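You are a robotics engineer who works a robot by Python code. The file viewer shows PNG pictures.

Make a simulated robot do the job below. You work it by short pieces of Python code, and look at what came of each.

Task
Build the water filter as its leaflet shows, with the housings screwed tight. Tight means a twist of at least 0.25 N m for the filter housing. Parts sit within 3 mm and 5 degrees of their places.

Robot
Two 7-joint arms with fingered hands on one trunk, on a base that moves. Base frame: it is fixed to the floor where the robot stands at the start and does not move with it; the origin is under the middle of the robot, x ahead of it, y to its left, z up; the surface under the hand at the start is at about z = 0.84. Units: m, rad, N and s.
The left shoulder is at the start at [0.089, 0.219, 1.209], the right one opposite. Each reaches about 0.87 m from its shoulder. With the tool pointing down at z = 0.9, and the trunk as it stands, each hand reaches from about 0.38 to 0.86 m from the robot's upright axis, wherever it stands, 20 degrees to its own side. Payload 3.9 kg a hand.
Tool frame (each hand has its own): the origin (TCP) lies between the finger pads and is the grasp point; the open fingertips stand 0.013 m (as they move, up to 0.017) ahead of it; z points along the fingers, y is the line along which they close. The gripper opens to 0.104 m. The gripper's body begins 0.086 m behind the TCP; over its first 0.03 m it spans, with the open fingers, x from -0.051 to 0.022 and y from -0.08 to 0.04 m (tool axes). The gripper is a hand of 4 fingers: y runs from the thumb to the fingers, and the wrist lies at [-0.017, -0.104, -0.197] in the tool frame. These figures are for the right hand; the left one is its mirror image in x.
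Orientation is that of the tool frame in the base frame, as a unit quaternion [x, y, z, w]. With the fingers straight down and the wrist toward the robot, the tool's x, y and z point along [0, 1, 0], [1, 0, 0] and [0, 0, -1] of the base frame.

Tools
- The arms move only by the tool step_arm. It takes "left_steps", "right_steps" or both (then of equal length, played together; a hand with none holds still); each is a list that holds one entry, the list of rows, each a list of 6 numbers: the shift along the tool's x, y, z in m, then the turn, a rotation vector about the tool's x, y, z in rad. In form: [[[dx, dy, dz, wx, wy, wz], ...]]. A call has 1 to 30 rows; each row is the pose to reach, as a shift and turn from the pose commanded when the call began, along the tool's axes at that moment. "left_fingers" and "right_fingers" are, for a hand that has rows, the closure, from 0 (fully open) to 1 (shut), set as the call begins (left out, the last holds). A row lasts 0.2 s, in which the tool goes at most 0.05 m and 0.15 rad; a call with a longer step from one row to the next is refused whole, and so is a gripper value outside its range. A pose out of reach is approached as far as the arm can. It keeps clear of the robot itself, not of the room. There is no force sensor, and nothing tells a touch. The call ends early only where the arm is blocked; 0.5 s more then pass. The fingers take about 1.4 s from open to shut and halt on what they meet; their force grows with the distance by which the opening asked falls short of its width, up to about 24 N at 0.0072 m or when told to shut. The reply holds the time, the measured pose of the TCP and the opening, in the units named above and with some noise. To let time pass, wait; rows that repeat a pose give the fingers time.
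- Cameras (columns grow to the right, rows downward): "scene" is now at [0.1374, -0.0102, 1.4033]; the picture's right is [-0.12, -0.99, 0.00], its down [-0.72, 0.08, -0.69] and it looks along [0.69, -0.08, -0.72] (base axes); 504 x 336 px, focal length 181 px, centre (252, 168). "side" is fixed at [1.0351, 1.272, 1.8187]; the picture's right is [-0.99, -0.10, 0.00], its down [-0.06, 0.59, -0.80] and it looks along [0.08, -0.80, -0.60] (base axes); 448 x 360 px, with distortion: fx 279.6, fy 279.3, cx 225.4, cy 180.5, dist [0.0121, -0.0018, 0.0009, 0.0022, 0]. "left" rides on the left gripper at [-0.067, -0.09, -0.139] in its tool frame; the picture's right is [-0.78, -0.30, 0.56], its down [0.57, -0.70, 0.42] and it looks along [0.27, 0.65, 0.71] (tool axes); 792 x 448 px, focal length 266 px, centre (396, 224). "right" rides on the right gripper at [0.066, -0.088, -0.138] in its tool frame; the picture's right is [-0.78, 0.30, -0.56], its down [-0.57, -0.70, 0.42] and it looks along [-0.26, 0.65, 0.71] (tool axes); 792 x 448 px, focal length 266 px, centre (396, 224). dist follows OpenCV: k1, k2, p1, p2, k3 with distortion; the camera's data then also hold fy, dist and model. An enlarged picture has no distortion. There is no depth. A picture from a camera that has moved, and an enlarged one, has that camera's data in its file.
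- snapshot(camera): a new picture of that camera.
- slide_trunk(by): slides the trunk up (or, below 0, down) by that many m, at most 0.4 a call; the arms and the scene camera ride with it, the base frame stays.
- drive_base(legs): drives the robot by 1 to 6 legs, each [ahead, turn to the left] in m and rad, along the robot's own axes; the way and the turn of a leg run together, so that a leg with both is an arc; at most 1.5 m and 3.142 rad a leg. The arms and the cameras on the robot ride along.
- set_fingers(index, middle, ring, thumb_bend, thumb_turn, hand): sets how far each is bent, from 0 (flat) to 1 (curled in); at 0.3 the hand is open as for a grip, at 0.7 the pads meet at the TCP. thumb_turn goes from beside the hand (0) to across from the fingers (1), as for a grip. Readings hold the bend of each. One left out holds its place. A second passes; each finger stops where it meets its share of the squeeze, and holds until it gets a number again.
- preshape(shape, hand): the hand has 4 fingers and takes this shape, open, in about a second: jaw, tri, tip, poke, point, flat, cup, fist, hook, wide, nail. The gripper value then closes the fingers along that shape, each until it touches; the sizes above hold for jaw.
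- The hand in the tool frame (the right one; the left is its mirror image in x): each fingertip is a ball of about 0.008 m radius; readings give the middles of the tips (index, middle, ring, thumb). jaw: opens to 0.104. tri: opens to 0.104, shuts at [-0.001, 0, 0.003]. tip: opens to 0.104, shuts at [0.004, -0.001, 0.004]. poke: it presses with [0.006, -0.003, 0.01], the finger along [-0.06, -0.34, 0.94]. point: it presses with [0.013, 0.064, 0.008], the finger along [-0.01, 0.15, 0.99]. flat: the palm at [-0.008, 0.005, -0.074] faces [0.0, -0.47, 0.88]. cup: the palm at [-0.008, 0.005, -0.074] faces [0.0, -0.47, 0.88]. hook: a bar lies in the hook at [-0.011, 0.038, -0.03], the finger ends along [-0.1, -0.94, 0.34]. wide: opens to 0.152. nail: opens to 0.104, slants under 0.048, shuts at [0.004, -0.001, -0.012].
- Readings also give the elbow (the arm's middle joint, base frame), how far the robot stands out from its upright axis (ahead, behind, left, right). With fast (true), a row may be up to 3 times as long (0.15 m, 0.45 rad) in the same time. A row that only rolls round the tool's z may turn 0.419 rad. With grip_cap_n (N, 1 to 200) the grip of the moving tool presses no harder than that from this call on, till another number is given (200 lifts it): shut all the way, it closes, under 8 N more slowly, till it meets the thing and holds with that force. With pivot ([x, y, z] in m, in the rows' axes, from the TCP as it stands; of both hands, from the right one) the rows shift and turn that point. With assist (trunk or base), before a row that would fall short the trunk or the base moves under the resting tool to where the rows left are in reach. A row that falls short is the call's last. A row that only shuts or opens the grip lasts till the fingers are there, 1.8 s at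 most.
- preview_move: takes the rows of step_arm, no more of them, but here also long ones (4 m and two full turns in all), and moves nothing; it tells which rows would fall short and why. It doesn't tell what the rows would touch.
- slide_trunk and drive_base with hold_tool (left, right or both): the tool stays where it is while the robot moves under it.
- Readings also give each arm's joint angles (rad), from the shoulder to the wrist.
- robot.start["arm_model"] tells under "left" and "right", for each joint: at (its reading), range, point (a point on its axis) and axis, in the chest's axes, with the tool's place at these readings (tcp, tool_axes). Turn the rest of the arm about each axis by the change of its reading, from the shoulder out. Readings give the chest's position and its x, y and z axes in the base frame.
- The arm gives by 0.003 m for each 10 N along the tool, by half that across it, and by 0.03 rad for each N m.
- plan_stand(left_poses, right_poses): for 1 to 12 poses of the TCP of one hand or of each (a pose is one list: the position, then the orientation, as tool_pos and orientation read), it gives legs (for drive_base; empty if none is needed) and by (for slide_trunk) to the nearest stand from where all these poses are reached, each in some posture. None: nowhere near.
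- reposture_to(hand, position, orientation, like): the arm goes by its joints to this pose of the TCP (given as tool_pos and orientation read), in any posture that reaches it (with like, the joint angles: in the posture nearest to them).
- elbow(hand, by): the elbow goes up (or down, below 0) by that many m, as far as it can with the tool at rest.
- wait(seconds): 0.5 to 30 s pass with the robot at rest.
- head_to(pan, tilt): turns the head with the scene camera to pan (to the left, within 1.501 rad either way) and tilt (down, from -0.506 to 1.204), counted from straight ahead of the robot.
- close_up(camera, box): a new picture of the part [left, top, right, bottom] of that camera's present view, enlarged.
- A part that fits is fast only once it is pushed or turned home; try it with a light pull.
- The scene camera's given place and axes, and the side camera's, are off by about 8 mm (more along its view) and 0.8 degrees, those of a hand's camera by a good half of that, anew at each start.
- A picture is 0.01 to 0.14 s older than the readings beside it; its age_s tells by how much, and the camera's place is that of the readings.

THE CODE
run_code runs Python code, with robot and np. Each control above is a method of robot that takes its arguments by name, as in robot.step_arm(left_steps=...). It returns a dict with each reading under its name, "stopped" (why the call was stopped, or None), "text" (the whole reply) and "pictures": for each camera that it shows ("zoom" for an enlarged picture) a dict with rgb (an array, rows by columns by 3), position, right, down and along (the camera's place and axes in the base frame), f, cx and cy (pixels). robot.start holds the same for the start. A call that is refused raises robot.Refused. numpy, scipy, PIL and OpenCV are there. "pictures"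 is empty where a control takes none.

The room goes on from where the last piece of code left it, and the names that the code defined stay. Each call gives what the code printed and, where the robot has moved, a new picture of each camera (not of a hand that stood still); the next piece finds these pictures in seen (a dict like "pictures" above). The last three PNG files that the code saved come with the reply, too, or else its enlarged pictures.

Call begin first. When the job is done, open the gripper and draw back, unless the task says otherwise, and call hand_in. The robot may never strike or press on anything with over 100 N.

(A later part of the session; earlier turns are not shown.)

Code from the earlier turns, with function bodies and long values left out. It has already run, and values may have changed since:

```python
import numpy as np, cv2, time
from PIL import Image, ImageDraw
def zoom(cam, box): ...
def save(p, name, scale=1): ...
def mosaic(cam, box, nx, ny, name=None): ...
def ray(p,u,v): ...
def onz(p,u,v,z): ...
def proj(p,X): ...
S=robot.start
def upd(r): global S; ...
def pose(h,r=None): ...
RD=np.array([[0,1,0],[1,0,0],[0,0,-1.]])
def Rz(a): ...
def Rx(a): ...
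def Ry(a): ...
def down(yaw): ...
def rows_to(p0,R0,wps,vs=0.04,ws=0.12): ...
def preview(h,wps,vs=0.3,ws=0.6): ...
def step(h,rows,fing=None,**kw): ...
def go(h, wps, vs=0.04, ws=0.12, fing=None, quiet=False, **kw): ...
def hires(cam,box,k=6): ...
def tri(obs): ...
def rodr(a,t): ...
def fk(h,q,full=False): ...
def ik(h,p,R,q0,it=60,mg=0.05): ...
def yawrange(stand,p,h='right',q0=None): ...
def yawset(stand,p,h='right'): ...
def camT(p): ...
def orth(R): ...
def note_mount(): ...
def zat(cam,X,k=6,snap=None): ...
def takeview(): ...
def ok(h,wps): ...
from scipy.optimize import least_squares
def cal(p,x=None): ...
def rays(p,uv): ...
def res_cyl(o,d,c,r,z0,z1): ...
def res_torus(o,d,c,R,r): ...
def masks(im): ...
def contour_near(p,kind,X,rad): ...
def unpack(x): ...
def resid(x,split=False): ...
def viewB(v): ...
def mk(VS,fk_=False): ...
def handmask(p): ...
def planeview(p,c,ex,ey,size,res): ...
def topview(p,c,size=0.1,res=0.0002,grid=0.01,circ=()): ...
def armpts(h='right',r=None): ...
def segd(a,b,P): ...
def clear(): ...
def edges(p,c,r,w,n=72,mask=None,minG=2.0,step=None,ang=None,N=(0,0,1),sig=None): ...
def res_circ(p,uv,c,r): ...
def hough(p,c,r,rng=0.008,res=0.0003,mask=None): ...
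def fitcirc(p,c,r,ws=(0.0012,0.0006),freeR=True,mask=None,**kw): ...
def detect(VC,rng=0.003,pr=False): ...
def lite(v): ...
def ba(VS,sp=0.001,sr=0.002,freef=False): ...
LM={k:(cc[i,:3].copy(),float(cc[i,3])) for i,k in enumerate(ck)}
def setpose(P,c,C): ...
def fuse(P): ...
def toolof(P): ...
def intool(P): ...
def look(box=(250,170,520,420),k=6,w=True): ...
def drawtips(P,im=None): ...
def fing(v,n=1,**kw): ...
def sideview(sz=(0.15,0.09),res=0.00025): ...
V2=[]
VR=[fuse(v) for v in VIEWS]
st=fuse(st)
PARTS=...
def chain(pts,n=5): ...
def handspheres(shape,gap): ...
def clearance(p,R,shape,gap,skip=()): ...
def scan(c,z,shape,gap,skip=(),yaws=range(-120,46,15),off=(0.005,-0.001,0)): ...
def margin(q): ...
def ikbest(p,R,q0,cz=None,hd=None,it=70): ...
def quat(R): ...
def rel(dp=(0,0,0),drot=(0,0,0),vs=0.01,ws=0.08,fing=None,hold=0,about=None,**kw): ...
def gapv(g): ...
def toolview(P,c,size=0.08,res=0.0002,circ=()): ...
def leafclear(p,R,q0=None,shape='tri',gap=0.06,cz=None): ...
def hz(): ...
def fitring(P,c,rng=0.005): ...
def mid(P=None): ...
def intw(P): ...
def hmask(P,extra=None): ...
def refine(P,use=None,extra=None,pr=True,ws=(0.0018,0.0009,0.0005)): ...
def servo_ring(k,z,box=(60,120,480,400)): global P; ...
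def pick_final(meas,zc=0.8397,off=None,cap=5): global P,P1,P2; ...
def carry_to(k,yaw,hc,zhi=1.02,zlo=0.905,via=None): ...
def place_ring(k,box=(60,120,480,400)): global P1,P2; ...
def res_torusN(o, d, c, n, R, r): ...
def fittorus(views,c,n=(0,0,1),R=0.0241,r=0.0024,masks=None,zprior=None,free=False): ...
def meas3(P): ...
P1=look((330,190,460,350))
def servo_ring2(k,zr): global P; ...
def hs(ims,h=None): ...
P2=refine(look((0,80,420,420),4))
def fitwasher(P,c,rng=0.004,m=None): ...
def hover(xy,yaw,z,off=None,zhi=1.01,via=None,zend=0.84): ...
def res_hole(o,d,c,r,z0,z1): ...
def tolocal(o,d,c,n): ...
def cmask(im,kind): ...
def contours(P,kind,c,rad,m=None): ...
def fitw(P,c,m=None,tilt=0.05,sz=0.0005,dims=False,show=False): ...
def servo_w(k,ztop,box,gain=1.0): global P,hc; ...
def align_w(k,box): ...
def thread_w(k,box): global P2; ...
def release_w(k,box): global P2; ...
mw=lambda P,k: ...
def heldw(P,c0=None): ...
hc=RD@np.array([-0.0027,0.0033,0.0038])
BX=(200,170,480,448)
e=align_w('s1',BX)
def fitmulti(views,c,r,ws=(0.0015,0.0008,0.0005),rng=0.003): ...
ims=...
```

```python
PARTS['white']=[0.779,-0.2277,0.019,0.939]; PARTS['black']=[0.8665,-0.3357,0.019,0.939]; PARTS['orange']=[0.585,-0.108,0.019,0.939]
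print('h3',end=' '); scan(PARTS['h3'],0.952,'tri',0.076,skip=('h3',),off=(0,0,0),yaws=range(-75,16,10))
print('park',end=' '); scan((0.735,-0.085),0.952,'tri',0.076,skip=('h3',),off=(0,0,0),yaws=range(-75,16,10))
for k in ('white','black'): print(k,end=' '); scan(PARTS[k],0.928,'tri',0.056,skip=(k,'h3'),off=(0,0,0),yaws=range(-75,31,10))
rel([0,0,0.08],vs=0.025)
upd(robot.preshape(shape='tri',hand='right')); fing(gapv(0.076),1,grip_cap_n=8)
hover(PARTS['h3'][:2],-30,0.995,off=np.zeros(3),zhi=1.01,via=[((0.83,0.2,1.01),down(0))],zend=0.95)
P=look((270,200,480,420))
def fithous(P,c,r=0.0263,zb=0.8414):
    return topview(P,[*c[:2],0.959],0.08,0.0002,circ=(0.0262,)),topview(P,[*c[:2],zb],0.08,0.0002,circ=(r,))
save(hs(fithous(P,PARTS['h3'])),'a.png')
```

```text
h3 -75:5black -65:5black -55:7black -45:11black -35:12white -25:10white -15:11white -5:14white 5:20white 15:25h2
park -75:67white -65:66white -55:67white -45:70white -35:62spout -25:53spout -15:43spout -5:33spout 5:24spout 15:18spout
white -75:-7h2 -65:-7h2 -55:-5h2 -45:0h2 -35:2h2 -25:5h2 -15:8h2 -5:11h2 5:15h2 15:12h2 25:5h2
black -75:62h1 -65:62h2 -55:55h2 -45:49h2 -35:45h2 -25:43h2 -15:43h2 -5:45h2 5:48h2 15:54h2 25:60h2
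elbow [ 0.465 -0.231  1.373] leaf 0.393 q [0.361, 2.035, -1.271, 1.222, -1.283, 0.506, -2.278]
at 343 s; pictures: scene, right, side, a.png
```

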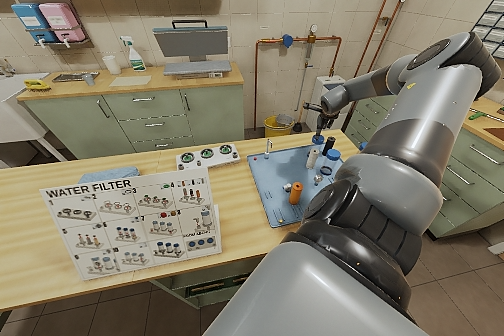

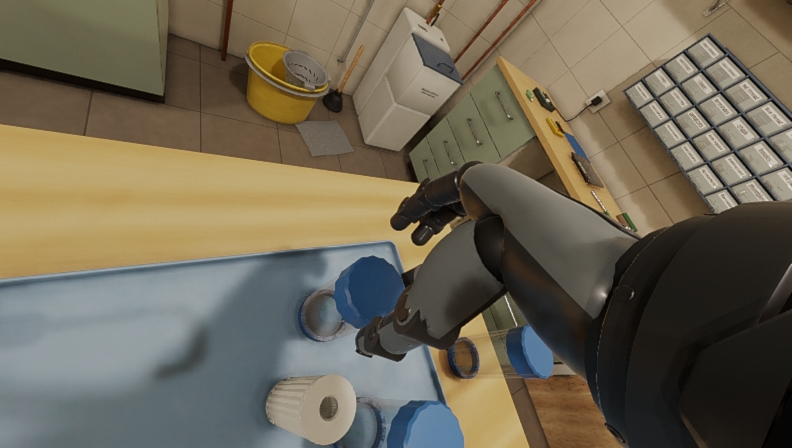

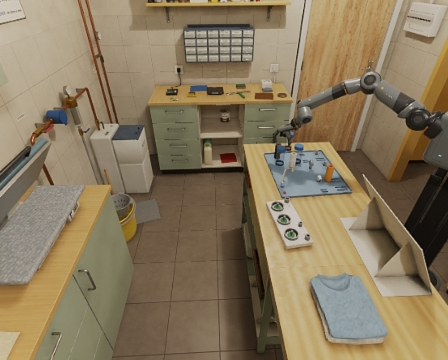

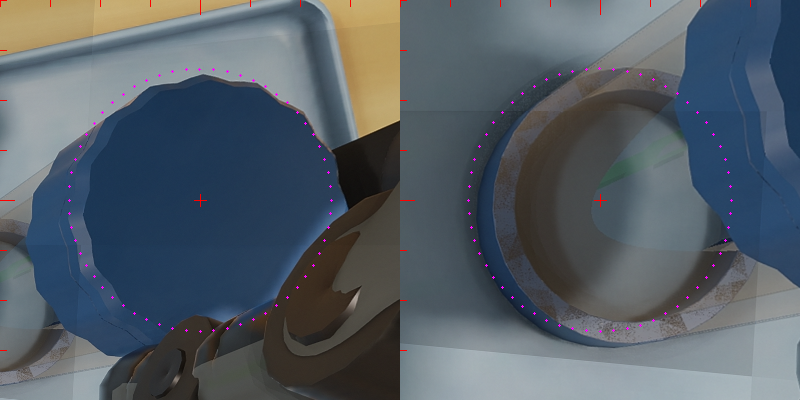

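```python
def fith(P,c,z=0.959):
    c1,s_=hough(P,[c[0],c[1],z],0.0257,0.004); uv=edges(P,c1,0.0257,0.0011,mask=hmask(P),sig=0.0007,n=120)
    s=least_squares(lambda x:res_circ(P,uv,[x[0],x[1],z],0.0257)*1000,c1[:2],loss='cauchy',f_scale=0.5,x_scale=0.001)
    return np.array([*s.x,z])
c=fith(P,(0.8526,-0.262)); print(c)
assert np.linalg.norm(c[:2]-[0.8526,-0.262])<0.002
HOFF=np.array([-0.0005,-0.0012,0])
def grab_top(c,ztcp,off,cap=8):
    t,R=toolof(P); d=np.array([c[0],c[1],ztcp])-R@off-t
    rel([d[0],d[1],d[2]*0.3],vs=0.01); t,R=hz(); d=np.array([c[0],c[1],ztcp])-R@off-t
    rel([d[0]*0.7,d[1]*0.7,d[2]],vs=0.008); t,R=hz(); print('at',t,'off',(R.T@(np.array([c[0],c[1],ztcp])-t)-off)*1000)
    fing(1.0,3,grip_cap_n=cap); print(S['right_finger_gap'],S['right_fingertips']); return t
t0=grab_top(c,0.952,HOFF)
assert 0.044<S['right_finger_gap']<0.053
rel([0,0,0.02],vs=0.006); rel([0,0,0.10],vs=0.025)
w=[((0.735,-0.09,1.072),down(-40)),((0.735,-0.09,0.965),down(-40))]
assert ok('right',w)
go('right',w[0],vs=0.025); go('right',w[1],vs=0.02)
t,R=hz(); rel([0,0,t0[2]-0.0005-t[2]],vs=0.004); t,R=hz(); print(t)
if t[2]>t0[2]+0.0005: rel([0,0,-0.001]); print(hz()[0])
fing(gapv(0.076),2); rel([0,0,0.05],vs=0.015)
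P=look((270,200,480,420)); c=fith(P,t); print(c); PARTS['h3'][:2]=c[:2]
save(hs(fithous(P,c)),'a.png')
```

```text
[ 0.8524 -0.2625  0.959 ]
at [ 0.8545 -0.2625  0.9522] off [-0.5237 -0.639   0.1444]
0.0476 [[0.0113, 0.029, 0.0043], [-0.0107, 0.0298, 0.0035], [-0.0299, -0.0074, -0.061], [0.0, -0.036, 0.0038]]
right at [ 0.7372 -0.0871  1.0705] err mm [ 2.2  2.9 -1.5] deg [-0.2   0.16 -0.1 ] gap 0.0473 t 353.3
right at [ 0.7351 -0.0905  0.9645] err mm [ 0.1 -0.5 -0.5] deg [ 0.1   0.05 -0.1 ] gap 0.0473 t 354.9
[ 0.7351 -0.0891  0.9525]
[ 0.731  -0.0886  0.959 ]
at 360 s; pictures: scene, right, side, a.png
```

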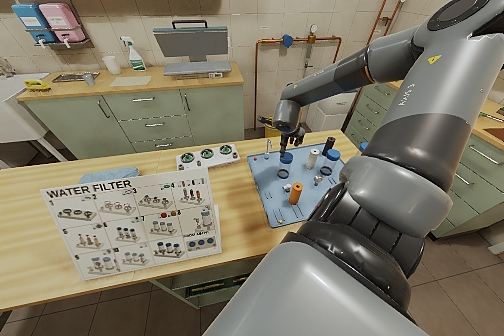

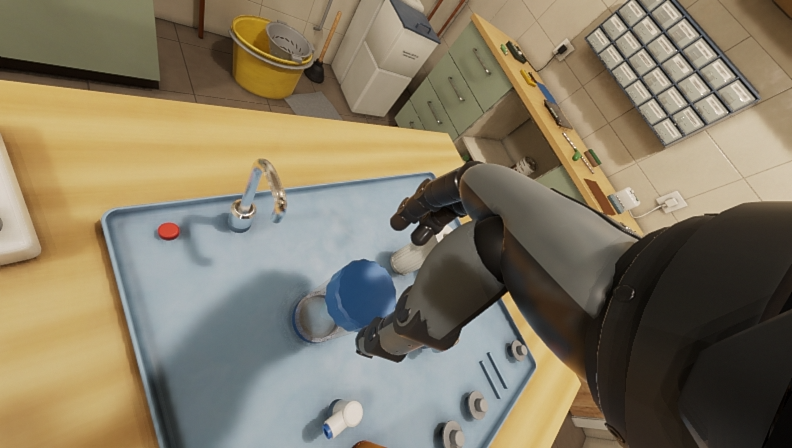

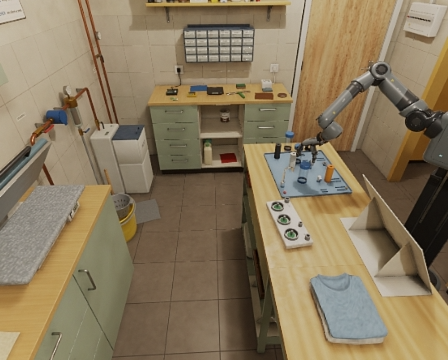

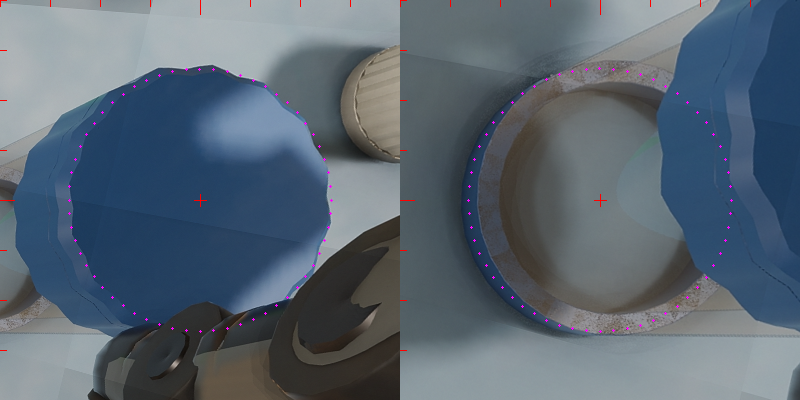

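```python
scan(PARTS['white'],0.93,'tri',0.052,skip=('white',),off=(0,0,0),yaws=range(-35,16,5))
fing(gapv(0.053),1)
hover(PARTS['white'][:2],-5,0.975,off=np.zeros(3),zhi=1.0,zend=0.93)
CR=0.0189
def fitcart(P,c,z=0.9385,rng=0.004):
    m=hmask(P); c1,s_=hough(P,[c[0],c[1],z],CR,rng); f=fitcirc(P,c1,CR,mask=m); return f[0],round(f[1]*1000,2),len(f[2])
P=look((290,200,470,400)); f=fitcart(P,PARTS['white']); print(f)
save(hs([topview(P,f[0],0.06,0.00015,circ=(CR,0.0073)),topview(P,[*f[0][:2],0.8414],0.06,0.00015,circ=(CR,))]),'a.png')
```

```text
-35:2h2 -30:4h2 -25:5h2 -20:7h2 -15:9h2 -10:11h2 -5:13h2 0:14h2 5:16h2 10:17h2 15:13h2
right at [ 0.7801 -0.2311  0.9744] err mm [ 1.1 -3.4 -0.6] deg [-0.25 -0.07  0.22] gap 0.0524 t 364.6
elbow [ 0.414 -0.261  1.394] leaf 0.389 q [0.899, 2.224, -1.915, 1.571, -0.962, 0.176, -3.012]
(array([ 0.7793, -0.2306,  0.9385]), np.float64(18.83), 56)
at 365 s; pictures: scene, right, side, a.png
```

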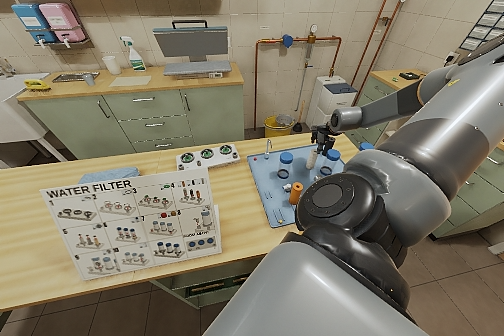

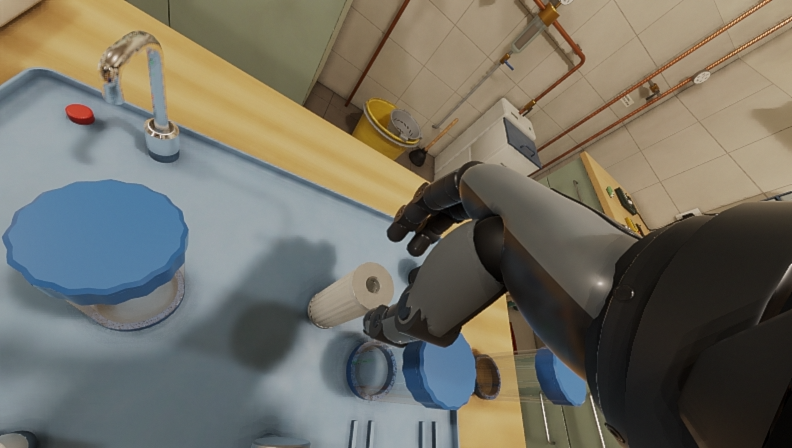

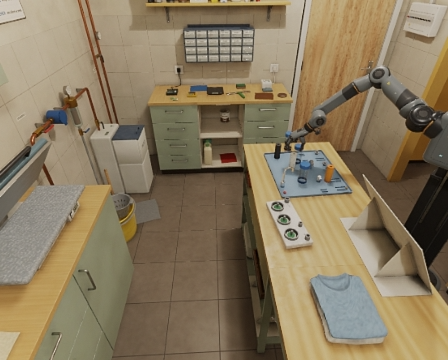

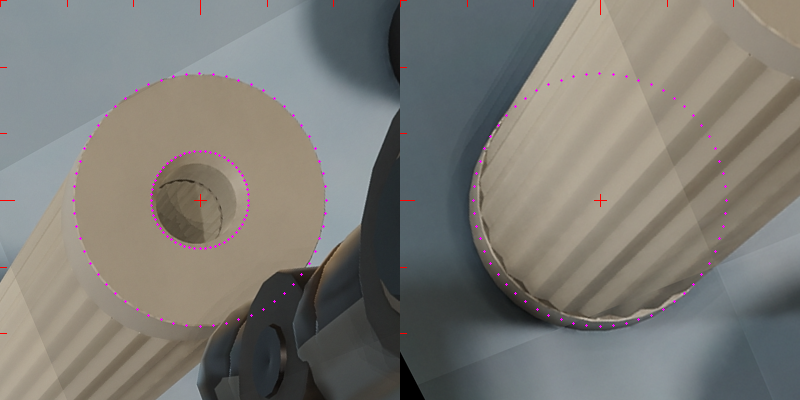

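```python
upd(robot.elbow(hand='right',by=-0.05)); print(clear())
rel(drot=[0,0,-5]); print(clear())
t,R=pose('right'); print(ok('right',((t[0],t[1],0.93),R)))
P=look((290,200,470,400)); f=fitcart(P,PARTS['white']); print(f)
t,R=toolof(P); print(clearance([*f[0][:2],0.931],R,'tri',0.053,skip=('white',)))
save(np.zeros((8,8,3)),'a.png')
```

```text
elbow [ 0.386 -0.294  1.347] leaf 0.392 q [1.585, 2.34, -2.286, 1.511, -1.487, 0.421, -2.779]
elbow [ 0.393 -0.287  1.356] leaf 0.391 q [1.506, 2.307, -2.225, 1.531, -1.595, 0.435, -2.56]
True
(array([ 0.7794, -0.2305,  0.9385]), np.float64(18.86), 56)
(np.float64(0.010988519843831713), 'h2')
at 368 s; pictures: scene, right, side, a.png
```

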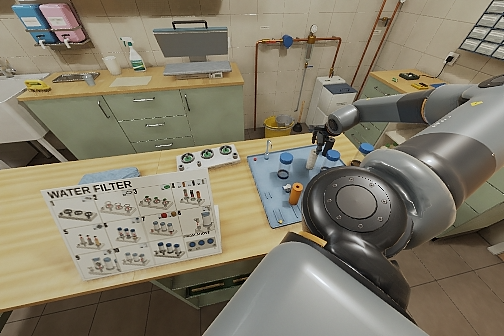

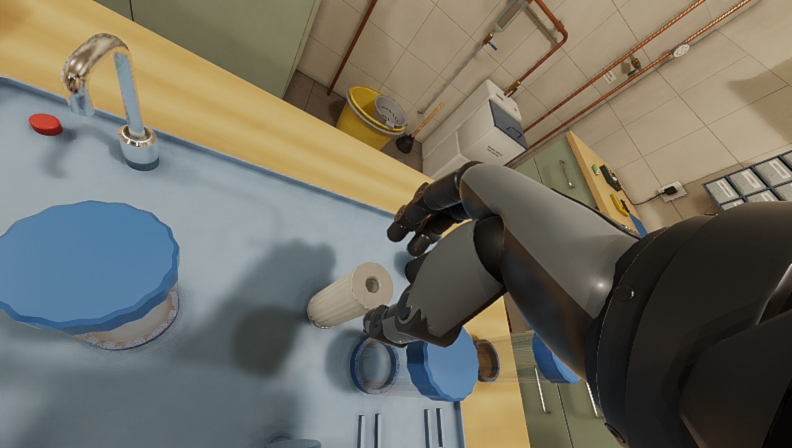

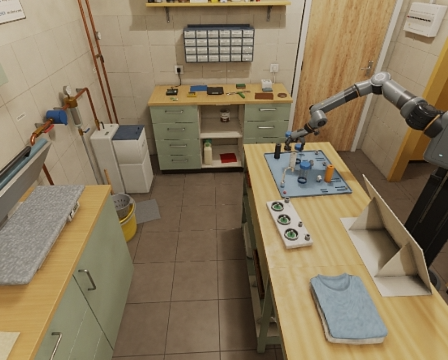

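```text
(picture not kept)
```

```python
COFF=np.array([-0.0005,-0.0008,0])
t0=grab_top(f[0],0.931,COFF,cap=10)
P1=look((290,200,470,400))
rel([0,0,0.02],vs=0.006); P2=look((290,200,470,400)); print(S['right_finger_gap'])
L=0.097
def cartviews(P,zt,ct=(0,0),cb=(0,0),r=CR):
    return [toolview(P,[ct[0],ct[1],zt],0.06,0.00015,circ=(r,)),toolview(P,[cb[0],cb[1],zt+L],0.06,0.00015,circ=(r,))]
save(hs(cartviews(P1,t0[2]-0.9385)+cartviews(P2,t0[2]-0.9385)),'a.png')
```

```text
at [ 0.7795 -0.2314  0.9322] off [1.3586 0.5662 1.1923]
0.0285 [[0.0092, 0.0226, 0.0036], [-0.0115, 0.0199, 0.004], [-0.0303, -0.0068, -0.0595], [-0.0008, -0.0242, 0.0024]]
0.0294
at 375 s; pictures: scene, right, side, a.png
```

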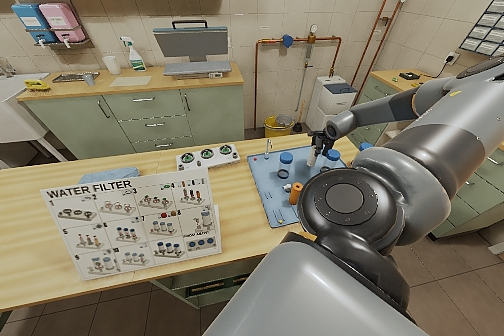

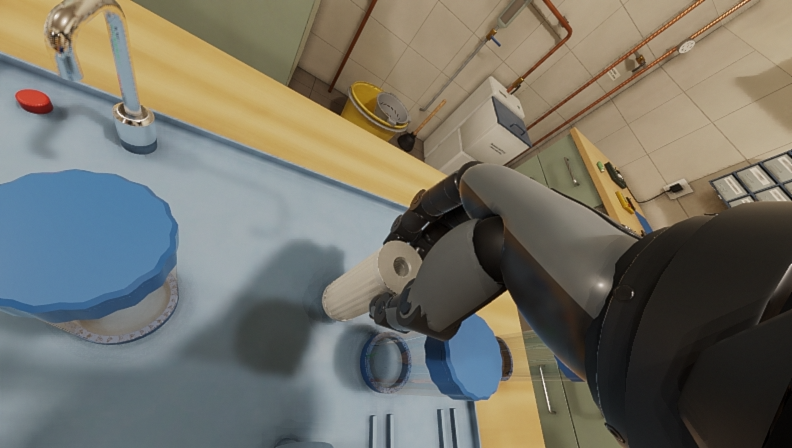

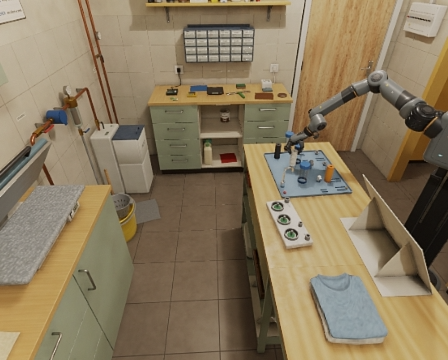

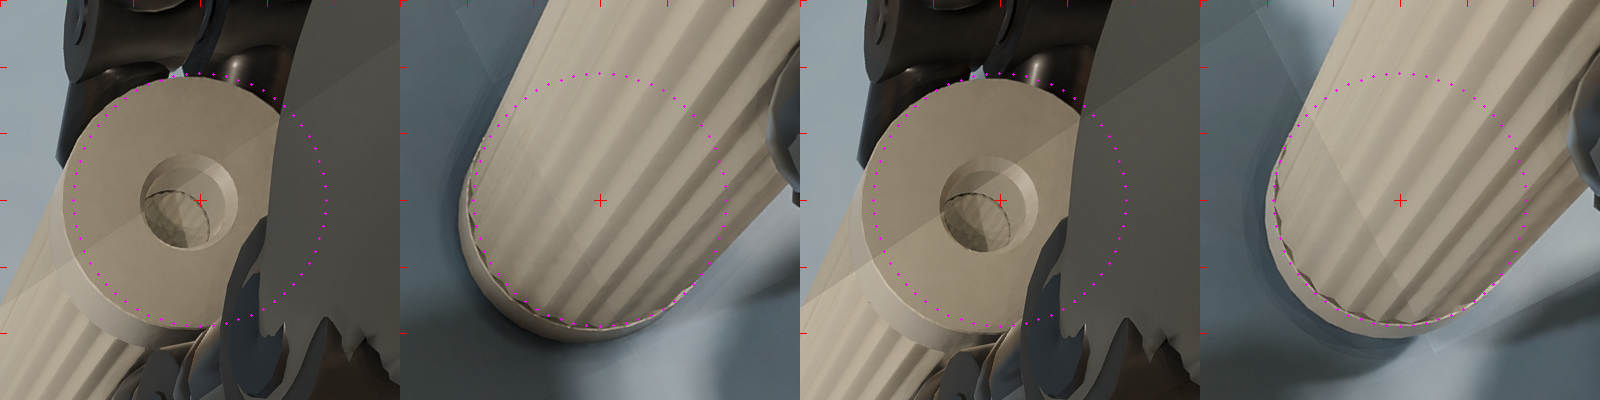

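```python
def arcfit(T,c,r,rng=0.003,half=80,m=None,outer_bias=0.0):
    """centre of a horizontal circle of which the side facing the camera is seen"""
    c=np.array(c,float); az=np.degrees(np.arctan2(T['position'][1]-c[1],T['position'][0]-c[0])); res=0.00015
    im=planeview(T,c,(1,0,0),(0,1,0),2*(r+rng)+0.004,res).astype(np.float32); im=cv2.GaussianBlur(np.sqrt(im*255),(0,0),1.2)
    gx=cv2.Sobel(im,cv2.CV_32F,1,0)/8; gy=cv2.Sobel(im,cv2.CV_32F,0,1)/8
    n=im.shape[0]; k=int(rng/res); acc=np.zeros((2*k+1,2*k+1))
    for a in np.radians(np.linspace(az-half,az+half,50)):
        g=np.minimum(np.linalg.norm(gx*np.cos(a)+gy*np.sin(a),axis=2),8)
        u=int(round(n/2-0.5+r/res*np.cos(a))); v=int(round(n/2-0.5+r/res*np.sin(a))); acc+=g[v-k:v+k+1,u-k:u+k+1]
    j,i=np.unravel_index(acc.argmax(),acc.shape); c=c+[(i-k)*res,(j-k)*res,0]
    uv=edges(T,c,r,0.0005,n=50,ang=(az-half,az+half),mask=m)
    s=least_squares(lambda x:res_circ(T,uv,[x[0],x[1],c[2]],r)*1000,c[:2],loss='cauchy',f_scale=0.15,x_scale=0.001)
    return np.array([*s.x,c[2]]),float(np.std(s.fun)),len(uv)
def heldtop(P,c,r=CR):
    """top circle in the yaw-0 tool world; returns centre at assumed z, and z from its size"""
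    T=intw(P); m=hmask(P); c1=hough(T,c,r,0.003)[0]; f=fitcirc(T,c1,r,mask=m,n=120)
    s=least_squares(lambda x:res_circ(T,f[2],[x[0],x[1],c[2]],r)*1000,f[0][:2],x_scale=0.001)
    zz=T['position'][2]-(T['position'][2]-c[2])*r/f[1]
    return np.array([*s.x,c[2]]),zz,len(f[2])
def showheld(P,ct,cb,r=CR,rb=None):
    T=intw(P); sz=2.0*r+0.02
    return hs([topview(T,ct,sz,sz/400,circ=(r,)),topview(T,cb,sz,sz/400,circ=(rb or r,))])
rel([0,0,0.125],vs=0.025)
w=[((0.76,-0.05,1.08),down(-10)),((0.76,0.16,1.06),down(5))]
assert ok('right',w); go('right',w,vs=0.03); print(clear())
P=look((290,200,470,400)); zt=0.9385-t0[2]
ct,zz,n_=heldtop(P,[0,0.0015,zt]); cb,sd_,n2=arcfit(intw(P),[-0.0015,0.001,zt-L],CR); print(ct,zz,n_,cb,sd_,n2)
save(showheld(P,ct,cb),'a.png')
```

```text
right at [0.7609 0.1604 1.0596] err mm [ 0.9  0.4 -0.4] deg [ 0.09 -0.24 -0.3 ] gap 0.026 t 380.1
elbow [ 0.522 -0.166  1.353] leaf 0.204 q [1.367, 1.703, -1.487, 1.735, -1.955, 1.07, -1.916]
[-0.0009  0.0025  0.0063] 0.007386027598965811 38 [-0.0006 -0.0004 -0.0907] 0.12167802641767819 50
at 381 s; pictures: scene, right, side, a.png
```

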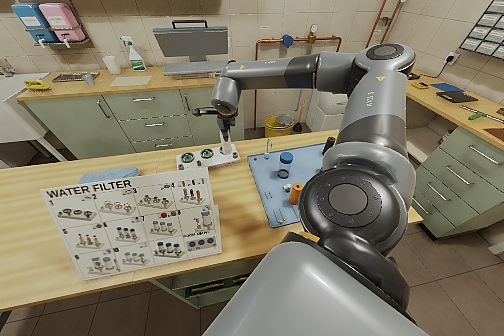

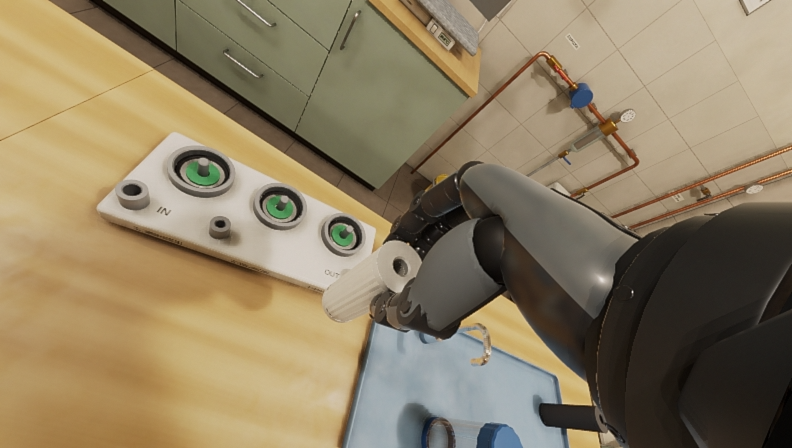

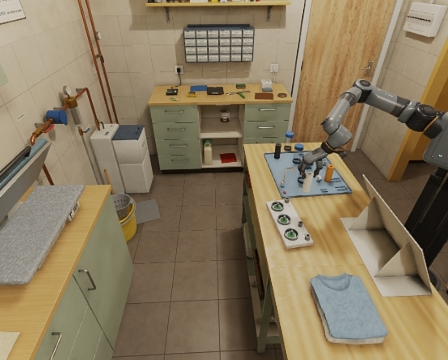

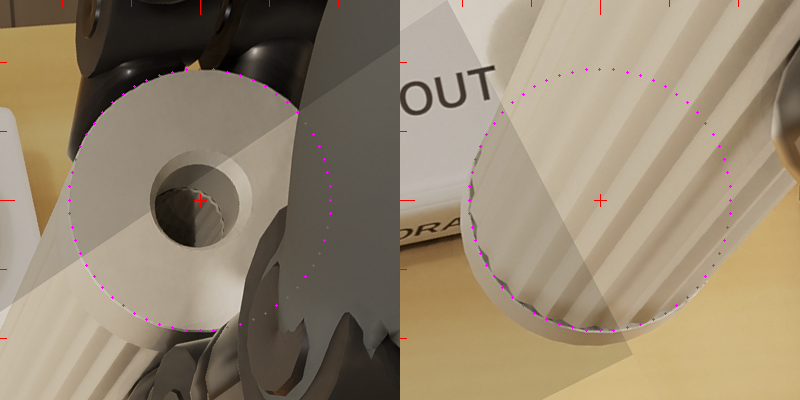

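```python
def arcfit2(T,c,r,dzs=(0,0.005),wts=(1,0.6),rng=0.004,half=80,m=None):
    c=np.array(c,float); az=np.degrees(np.arctan2(T['position'][1]-c[1],T['position'][0]-c[0])); res=0.00015
    k=int(rng/res); acc=np.zeros((2*k+1,2*k+1))
    for dz,wt in zip(dzs,wts):
        im=planeview(T,c+[0,0,dz],(1,0,0),(0,1,0),2*(r+rng)+0.004,res).astype(np.float32); im=cv2.GaussianBlur(np.sqrt(im*255),(0,0),1.5)
        gx=cv2.Sobel(im,cv2.CV_32F,1,0)/8; gy=cv2.Sobel(im,cv2.CV_32F,0,1)/8; n=im.shape[0]
        for a in np.radians(np.linspace(az-half,az+half,50)):
            g=np.minimum(np.linalg.norm(gx*np.cos(a)+gy*np.sin(a),axis=2),5)
            u=int(round(n/2-0.5+r/res*np.cos(a))); v=int(round(n/2-0.5+r/res*np.sin(a))); acc+=wt*g[v-k:v+k+1,u-k:u+k+1]
    j,i=np.unravel_index(acc.argmax(),acc.shape); c=c+[(i-k)*res,(j-k)*res,0]
    uv=edges(T,c,r,0.0005,n=50,ang=(az-half,az+half),mask=m)
    s=least_squares(lambda x:res_circ(T,uv,[x[0],x[1],c[2]],r)*1000,c[:2],loss='cauchy',f_scale=0.15,x_scale=0.001)
    return np.array([*s.x,c[2]]),round(float(np.median(np.abs(s.fun))),2),len(uv)
cb,sd_,n2=arcfit2(intw(P),[-0.002,0.001,zt-L],CR); print(cb,sd_,n2)
def upright(yaw,ct,cb):
    a=np.array(ct)-np.array(cb); a/=np.linalg.norm(a); ax=np.cross(a,[0,0,1.0])
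    return Rz(yaw)@cv2.Rodrigues(ax)[0]@RD
R=upright(12,ct,cb); p=np.array([*LM['s1'][0][:2],0.903])-R@RD@cb
w=[(p+[0,-0.02,0.04],R),(p,R)]
assert ok('right',w+[(p-[0,0,0.04],R)]); go('right',w,vs=0.025); print(clear())
def servo_c(k,zb,box,r=CR,LL=None,gain=1.0,fitb=True,turn=True):
    global P,ct,cb
    LL=LL or L
    ex=np.array([[*(RD@(cb+(ct-cb)*s)),r+0.001] for s in np.linspace(0,1,8)])
    P=refine(look(box,5),extra=ex,pr=False); t,R=toolof(P)
    ct=heldtop(P,ct,r)[0]; q=None
    if fitb: cb,*q=arcfit2(intw(P),cb,r,rng=0.0015)
    B=t+R@RD@cb; A=R@RD@(ct-cb); A/=np.linalg.norm(A); e=B-LM[k][0]
    print('top',ct,'bot',cb,q,'err mm',(e[:2]*1000).round(2),'bot z %.4f'%B[2],'tilt',np.degrees(A[:2]).round(2),'inl %.2f'%P.get('inl',0))
    if zb is not None: rel([-e[0]*gain,-e[1]*gain,zb-B[2]],drot=np.degrees(np.cross(A,[0,0,1]))*(0.8 if turn else 0),about=B,vs=0.005)
    return e,B,A
BX=(200,190,480,448)
servo_c('s1',0.896,BX); e,B,A=servo_c('s1',None,BX)
save(showheld(P,ct,cb),'a.png')
```

```text
[-0.0028  0.001  -0.0907] 0.03 48
right at [0.8317 0.3625 0.9949] err mm [-2.1 -1.5  1.2] deg [0.19 0.16 0.18] gap 0.027 t 383.1
elbow [0.557 0.035 1.274] leaf 0.167 q [1.339, 0.932, -1.428, 0.84, -1.943, 0.937, -2.176]
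top [-0.0008  0.0021  0.0063] bot [-0.0038  0.0006 -0.0907] [0.05, 50] err mm [-3.98 -2.29] bot z 0.9040 tilt [0.82 0.01] inl 0.96
top [-0.0011  0.0023  0.0063] bot [-0.0022  0.0016 -0.0907] [0.03, 50] err mm [1.6 0.9] bot z 0.8963 tilt [-0.65 -0.64] inl 0.93
at 385 s; pictures: scene, right, side, a.png
```

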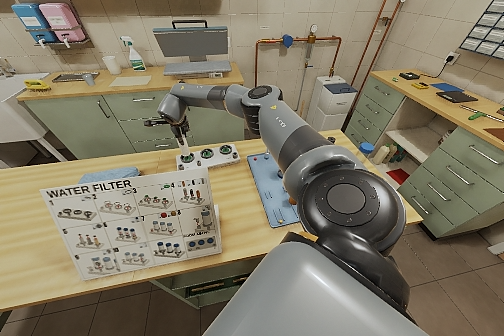

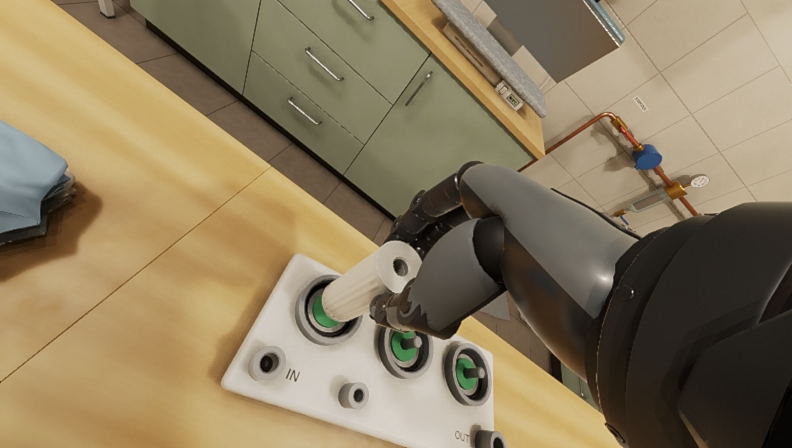

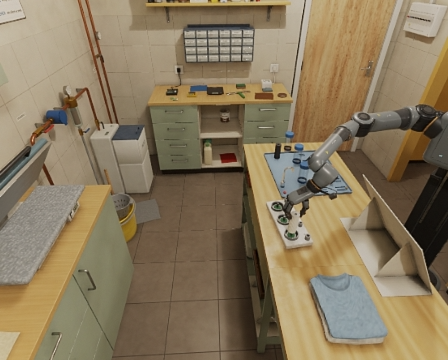

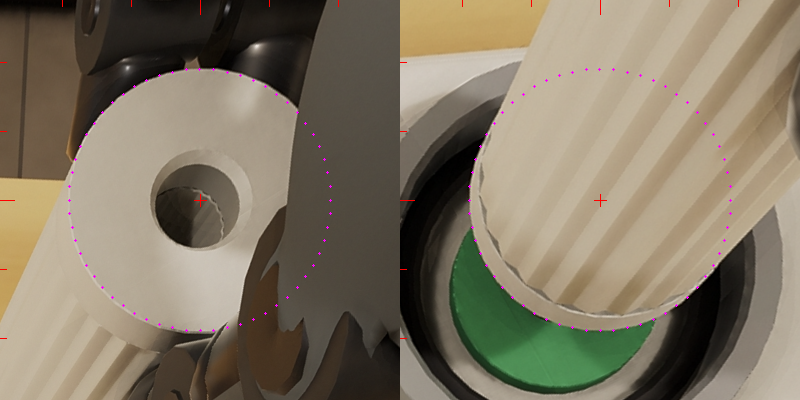

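```python
def align_c(k,box,zb=0.8955,**kw):
    e,B,A=servo_c(k,None,box,**kw)
    for i in range(4):
        if np.linalg.norm(e[:2])<0.0008: break
        rel([-e[0]*0.7,-e[1]*0.7,(zb-B[2])*0.7]); e,B,A=servo_c(k,None,box,**kw)
    return e,B,A
rel([-0.0012,-0.0007,0],drot=np.degrees(np.cross(A,[0,0,1]))*0.5,about=B)
e,B,A=align_c('s1',BX)
assert np.linalg.norm(e[:2])<0.0013
ims=[]
for z in (0.890,0.884,0.877):
    rel([-e[0]*0.5,-e[1]*0.5,z-B[2]],vs=0.003); e,B,A=servo_c('s1',None,BX); print(S['right_finger_gap'],S['right_fingertips'][0],S['right_fingertips'][3],heldtop(P,ct)[1])
    ims.append(showheld(P,ct,cb))
    if abs(B[2]-z)>0.002: break
save(hs(ims,260),'a.png')
```

```text
top [-0.0008  0.0021  0.0063] bot [-0.0028  0.0025 -0.0907] [0.02, 50] err mm [-0.11 -0.1 ] bot z 0.8961 tilt [ 0.04 -0.69] inl 0.96
top [-0.0008  0.0021  0.0063] bot [-0.0028  0.0025 -0.0907] [0.03, 50] err mm [-0.36  0.08] bot z 0.8905 tilt [ 0.06 -0.68] inl 0.95
0.0275 [0.0085, 0.022, 0.0039] [0.0001, -0.0247, 0.0036] 0.007833633905976134
top [-0.0007  0.0023  0.0063] bot [-0.0027  0.0018 -0.0907] [0.03, 50] err mm [-0.96  0.61] bot z 0.8842 tilt [-0.08 -0.19] inl 0.95
0.0275 [0.0085, 0.022, 0.0039] [0.0001, -0.0247, 0.0036] 0.008168933061584255
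top [-0.0007  0.0021  0.0063] bot [-0.0028  0.0024 -0.0907] [0.03, 48] err mm [0.15 0.42] bot z 0.8774 tilt [ 0.13 -0.61] inl 0.98
0.0275 [0.0085, 0.022, 0.0039] [0.0001, -0.0247, 0.0036] 0.00743690542032327
at 391 s; pictures: scene, right, side, a.png
```

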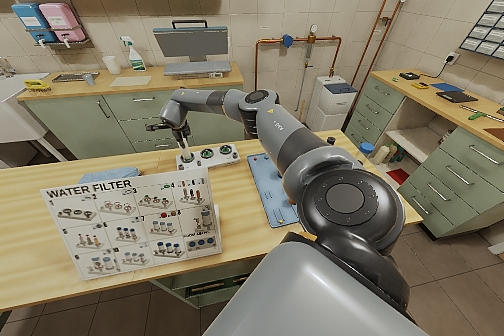

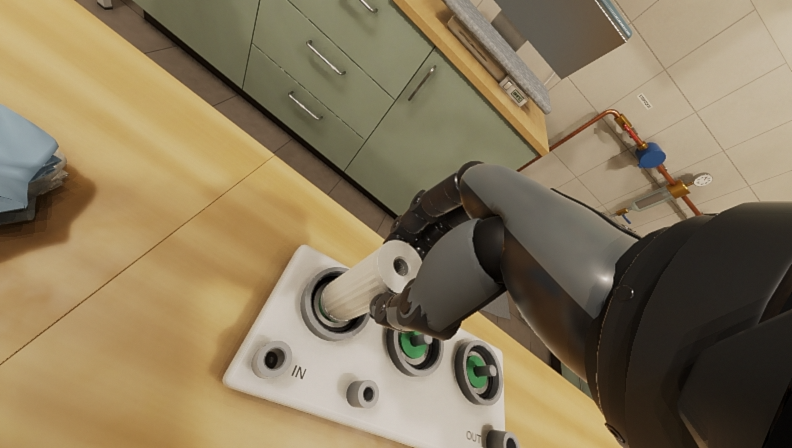

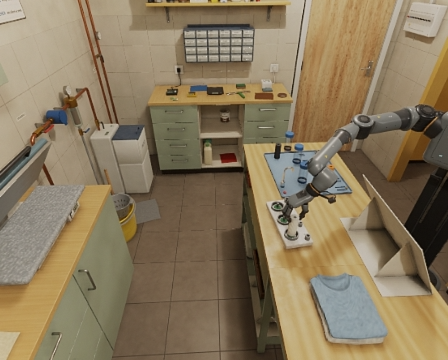

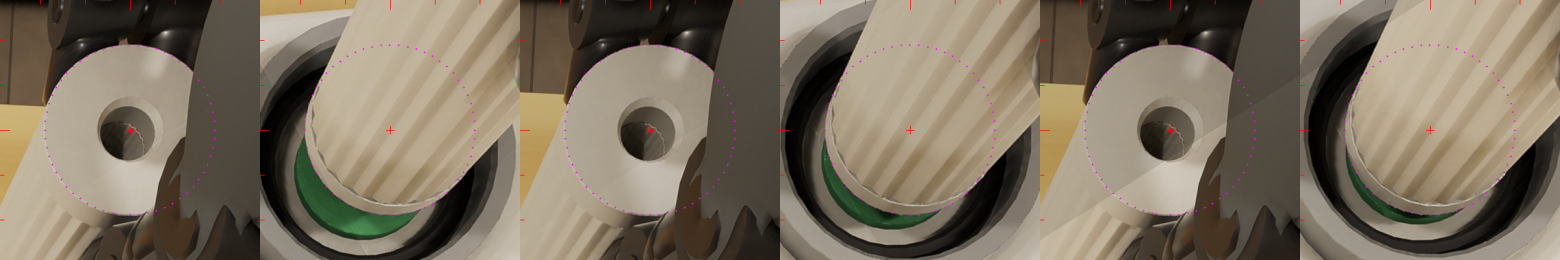

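```python
zc=B[2]; ims=[]
for dz in (-0.005,-0.003,-0.002,-0.0015,-0.0015,-0.0012):
    rel([0,0,dz],vs=0.003); zc+=dz; print('cmd %.4f'%zc,end=' '); e,B,A=servo_c('s1',None,BX,fitb=False); print('   ',S['right_finger_gap'],S['right_fingertips'][0],S['right_fingertips'][3],'%.4f'%heldtop(P,ct)[1],S['right_tool_pos'])
    if B[2]-zc>0.0035: break
save(showheld(P,ct,cb),'a.png')
```

```text
cmd 0.8724 top [-0.001   0.0028  0.0063] bot [-0.0028  0.0024 -0.0907] None err mm [-0.67  0.9 ] bot z 0.8722 tilt [-0.14 -0.27] inl 0.97
    0.0277 [0.0085, 0.022, 0.0039] [0.0011, -0.0252, 0.0031] 0.0085 [0.8334, 0.3635, 0.9614]
cmd 0.8694 top [-0.0006  0.0028  0.0063] bot [-0.0028  0.0024 -0.0907] None err mm [-1.04  1.14] bot z 0.8697 tilt [ 0.09 -0.24] inl 0.98
    0.0278 [0.0085, 0.022, 0.0039] [0.0003, -0.0242, 0.002] 0.0087 [0.8334, 0.3646, 0.9599]
cmd 0.8674 top [-0.0004  0.0019  0.0063] bot [-0.0028  0.0024 -0.0907] None err mm [-0.88  1.41] bot z 0.8695 tilt [ 0.24 -0.8 ] inl 0.98
    0.0266 [0.0085, 0.022, 0.0039] [-0.0016, -0.0247, 0.004] 0.0081 [0.8335, 0.3648, 0.9596]
cmd 0.8659 top [-0.0002  0.0021  0.0063] bot [-0.0028  0.0024 -0.0907] None err mm [-0.64  1.6 ] bot z 0.8692 tilt [ 0.34 -0.7 ] inl 0.97
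    0.0281 [0.0085, 0.022, 0.0039] [-0.0001, -0.0248, 0.003] 0.0081 [0.8333, 0.3641, 0.96]
cmd 0.8644 top [0.0003 0.0021 0.0063] bot [-0.0028  0.0024 -0.0907] None err mm [0.09 1.68] bot z 0.8686 tilt [ 0.52 -0.67] inl 0.98
    0.0287 [0.0085, 0.022, 0.0039] [-0.0001, -0.0248, 0.003] 0.0076 [0.8337, 0.3642, 0.9596]
at 396 s; pictures: scene, right, side, a.png
```

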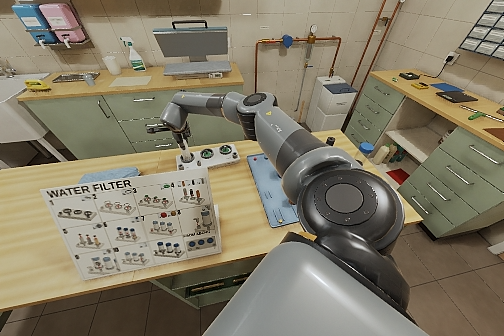

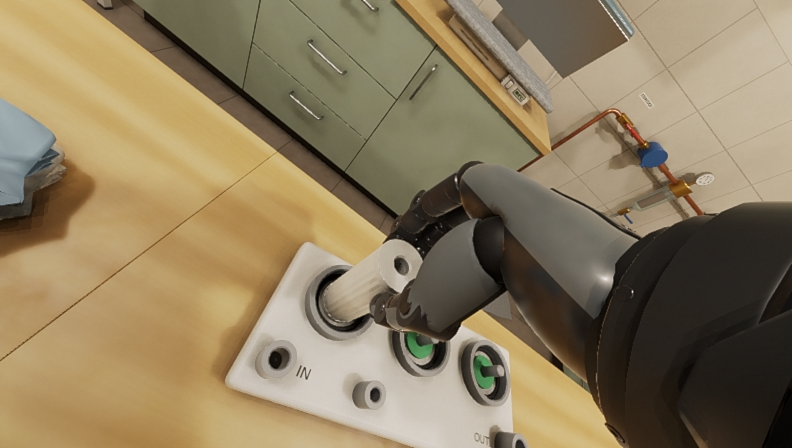

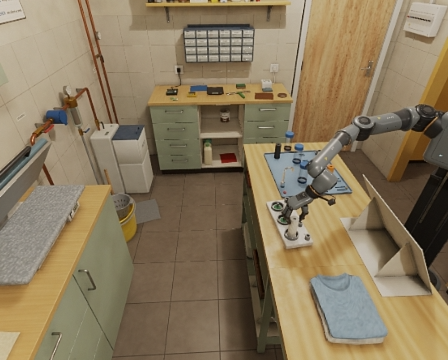

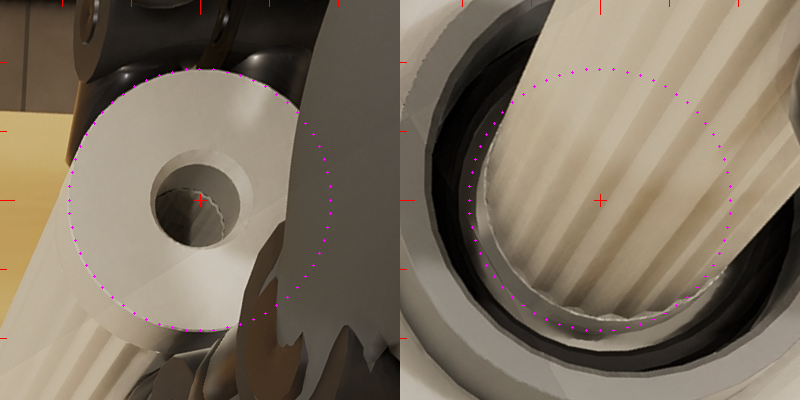

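```python
rel([0,0,0.0035]); fing(gapv(0.053),2); rel([0,0,0.045],vs=0.015)
def exc(k,zt,r=CR): # spheres of a standing cylinder, in the tool frame
    t,R=pose('right'); return np.array([[*(R.T@(np.array([*LM[k][0][:2],z])-t)),r+0.001] for z in np.linspace(0.87,zt,9)])
Pa=refine(look((150,170,480,448),5),extra=exc('s1',0.965))
go('right',((0.83,0.25,1.02),down(0)))
Pb=refine(look((60,80,480,400),5),extra=exc('s1',0.965))
print(fitmulti([Pa,Pb],[*LM['s1'][0][:2],0.9645],CR),LM['s1'])
save(hs([topview(p,[*LM['s1'][0][:2],z],0.06,0.00015,circ=(CR,)) for p in (Pa,Pb) for z in (0.9645,0.867)]),'a.png')
```

```text
refine [-0.9 -0.8  0.5] [0.04 0.02 0.  ] [('s1', 65), ('s2', 43), ('s3', 50), ('in', 48), ('gp', 48)] inl 0.97
right at [0.8279 0.2482 1.0211] err mm [-2.1 -1.8  1.1] deg [0.24 0.24 0.49] gap 0.0524 t 400.8
refine [-0.6 -0.4 -0.5] [-0.08 -0.07 -0.09] [('s1', 67), ('s2', 90), ('s3', 47), ('in', 48), ('gp', 48), ('out', 24)] inl 0.93
   [0.8343 0.366  0.9645] 19.24 68
   [0.8339 0.3676 0.9645] 19.11 71
[0.8323 0.3668 0.9677 0.0188] (array([0.8323, 0.3661, 0.878 ]), 0.03267754087890663)
at 401 s; pictures: scene, right, side, a.png
```

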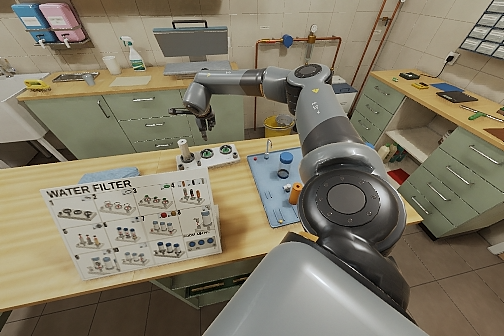

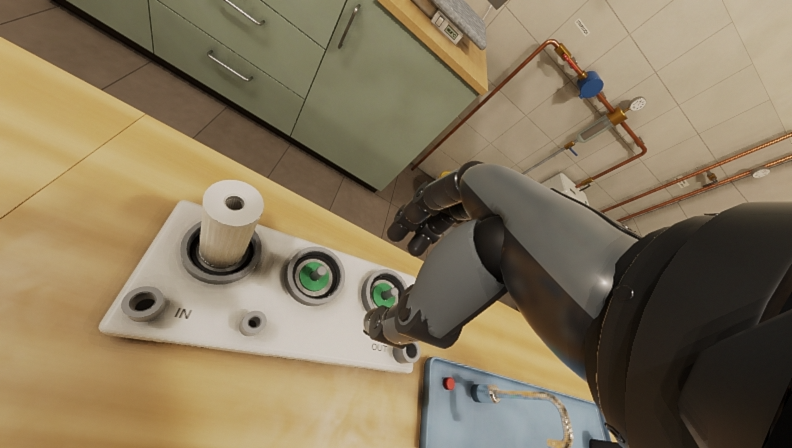

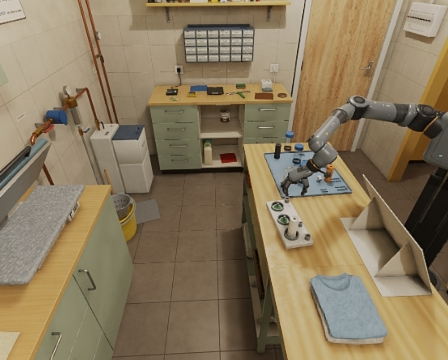

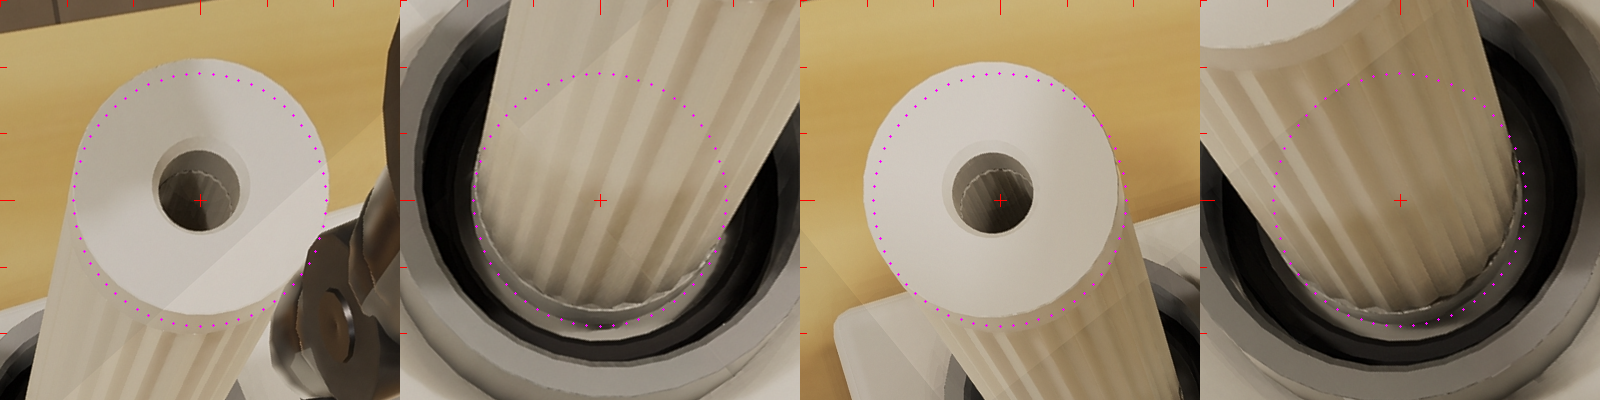

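```python
ims=[]
for nm,v,c in (('w',VR[1],(0.779,-0.2285)),('w',VR[2],(0.779,-0.2285)),('b',V2[0],(0.8665,-0.3357)),('b',V2[1],(0.8665,-0.3357)),('b',VR[2],(0.8665,-0.3357))):
    b,q,n_=arcfit2(v,[*c,0.8414],0.0188,rng=0.005)
    f=fitcirc(v,hough(v,[*c,0.94],0.0188,0.004)[0],0.0188)
    s=least_squares(lambda x:res_circ(v,f[2],[b[0],b[1],x[0]],x[1])*1000,[0.94,0.0188],x_scale=0.001)
    print(nm,b,q,n_,'top z,r',s.x,'L %.4f'%(s.x[0]-0.8414),'res',s.fun.std().round(2))
    ims.append(topview(v,b,0.06,0.0002,circ=(0.0188,)))
for p in (Pa,Pb):
    f=fitcirc(p,hough(p,[*LM['s1'][0][:2],0.9675],0.0188,0.002)[0],0.0188)
    s=least_squares(lambda x:res_circ(p,f[2],[*LM['s1'][0][:2],x[0]],x[1])*1000,[0.967,0.0188],x_scale=0.001); print(s.x)
a=zat('side',[*LM['s1'][0][:2],0.9],8)
save(np.vstack([hs(ims),cv2.resize(a['rgb'][150:290],(1500,469))]),'a.png')
```

```text
w [ 0.7791 -0.2277  0.8414] 0.03 31 top z,r [0.9407 0.0188] L 0.0993 res 0.05
w [ 0.7791 -0.2274  0.8414] 0.03 48 top z,r [0.9406 0.0188] L 0.0992 res 0.06
b [ 0.8656 -0.3343  0.8414] 0.03 45 top z,r [0.9408 0.0187] L 0.0994 res 0.11
b [ 0.8649 -0.3353  0.8414] 0.03 50 top z,r [0.9406 0.0188] L 0.0992 res 0.13
b [ 0.8712 -0.3406  0.8414] 0.11 18 top z,r [0.9323 0.0193] L 0.0909 res 1.73
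[0.9673 0.019 ]
[0.9681 0.0188]
at 401 s; pictures: a.png
```

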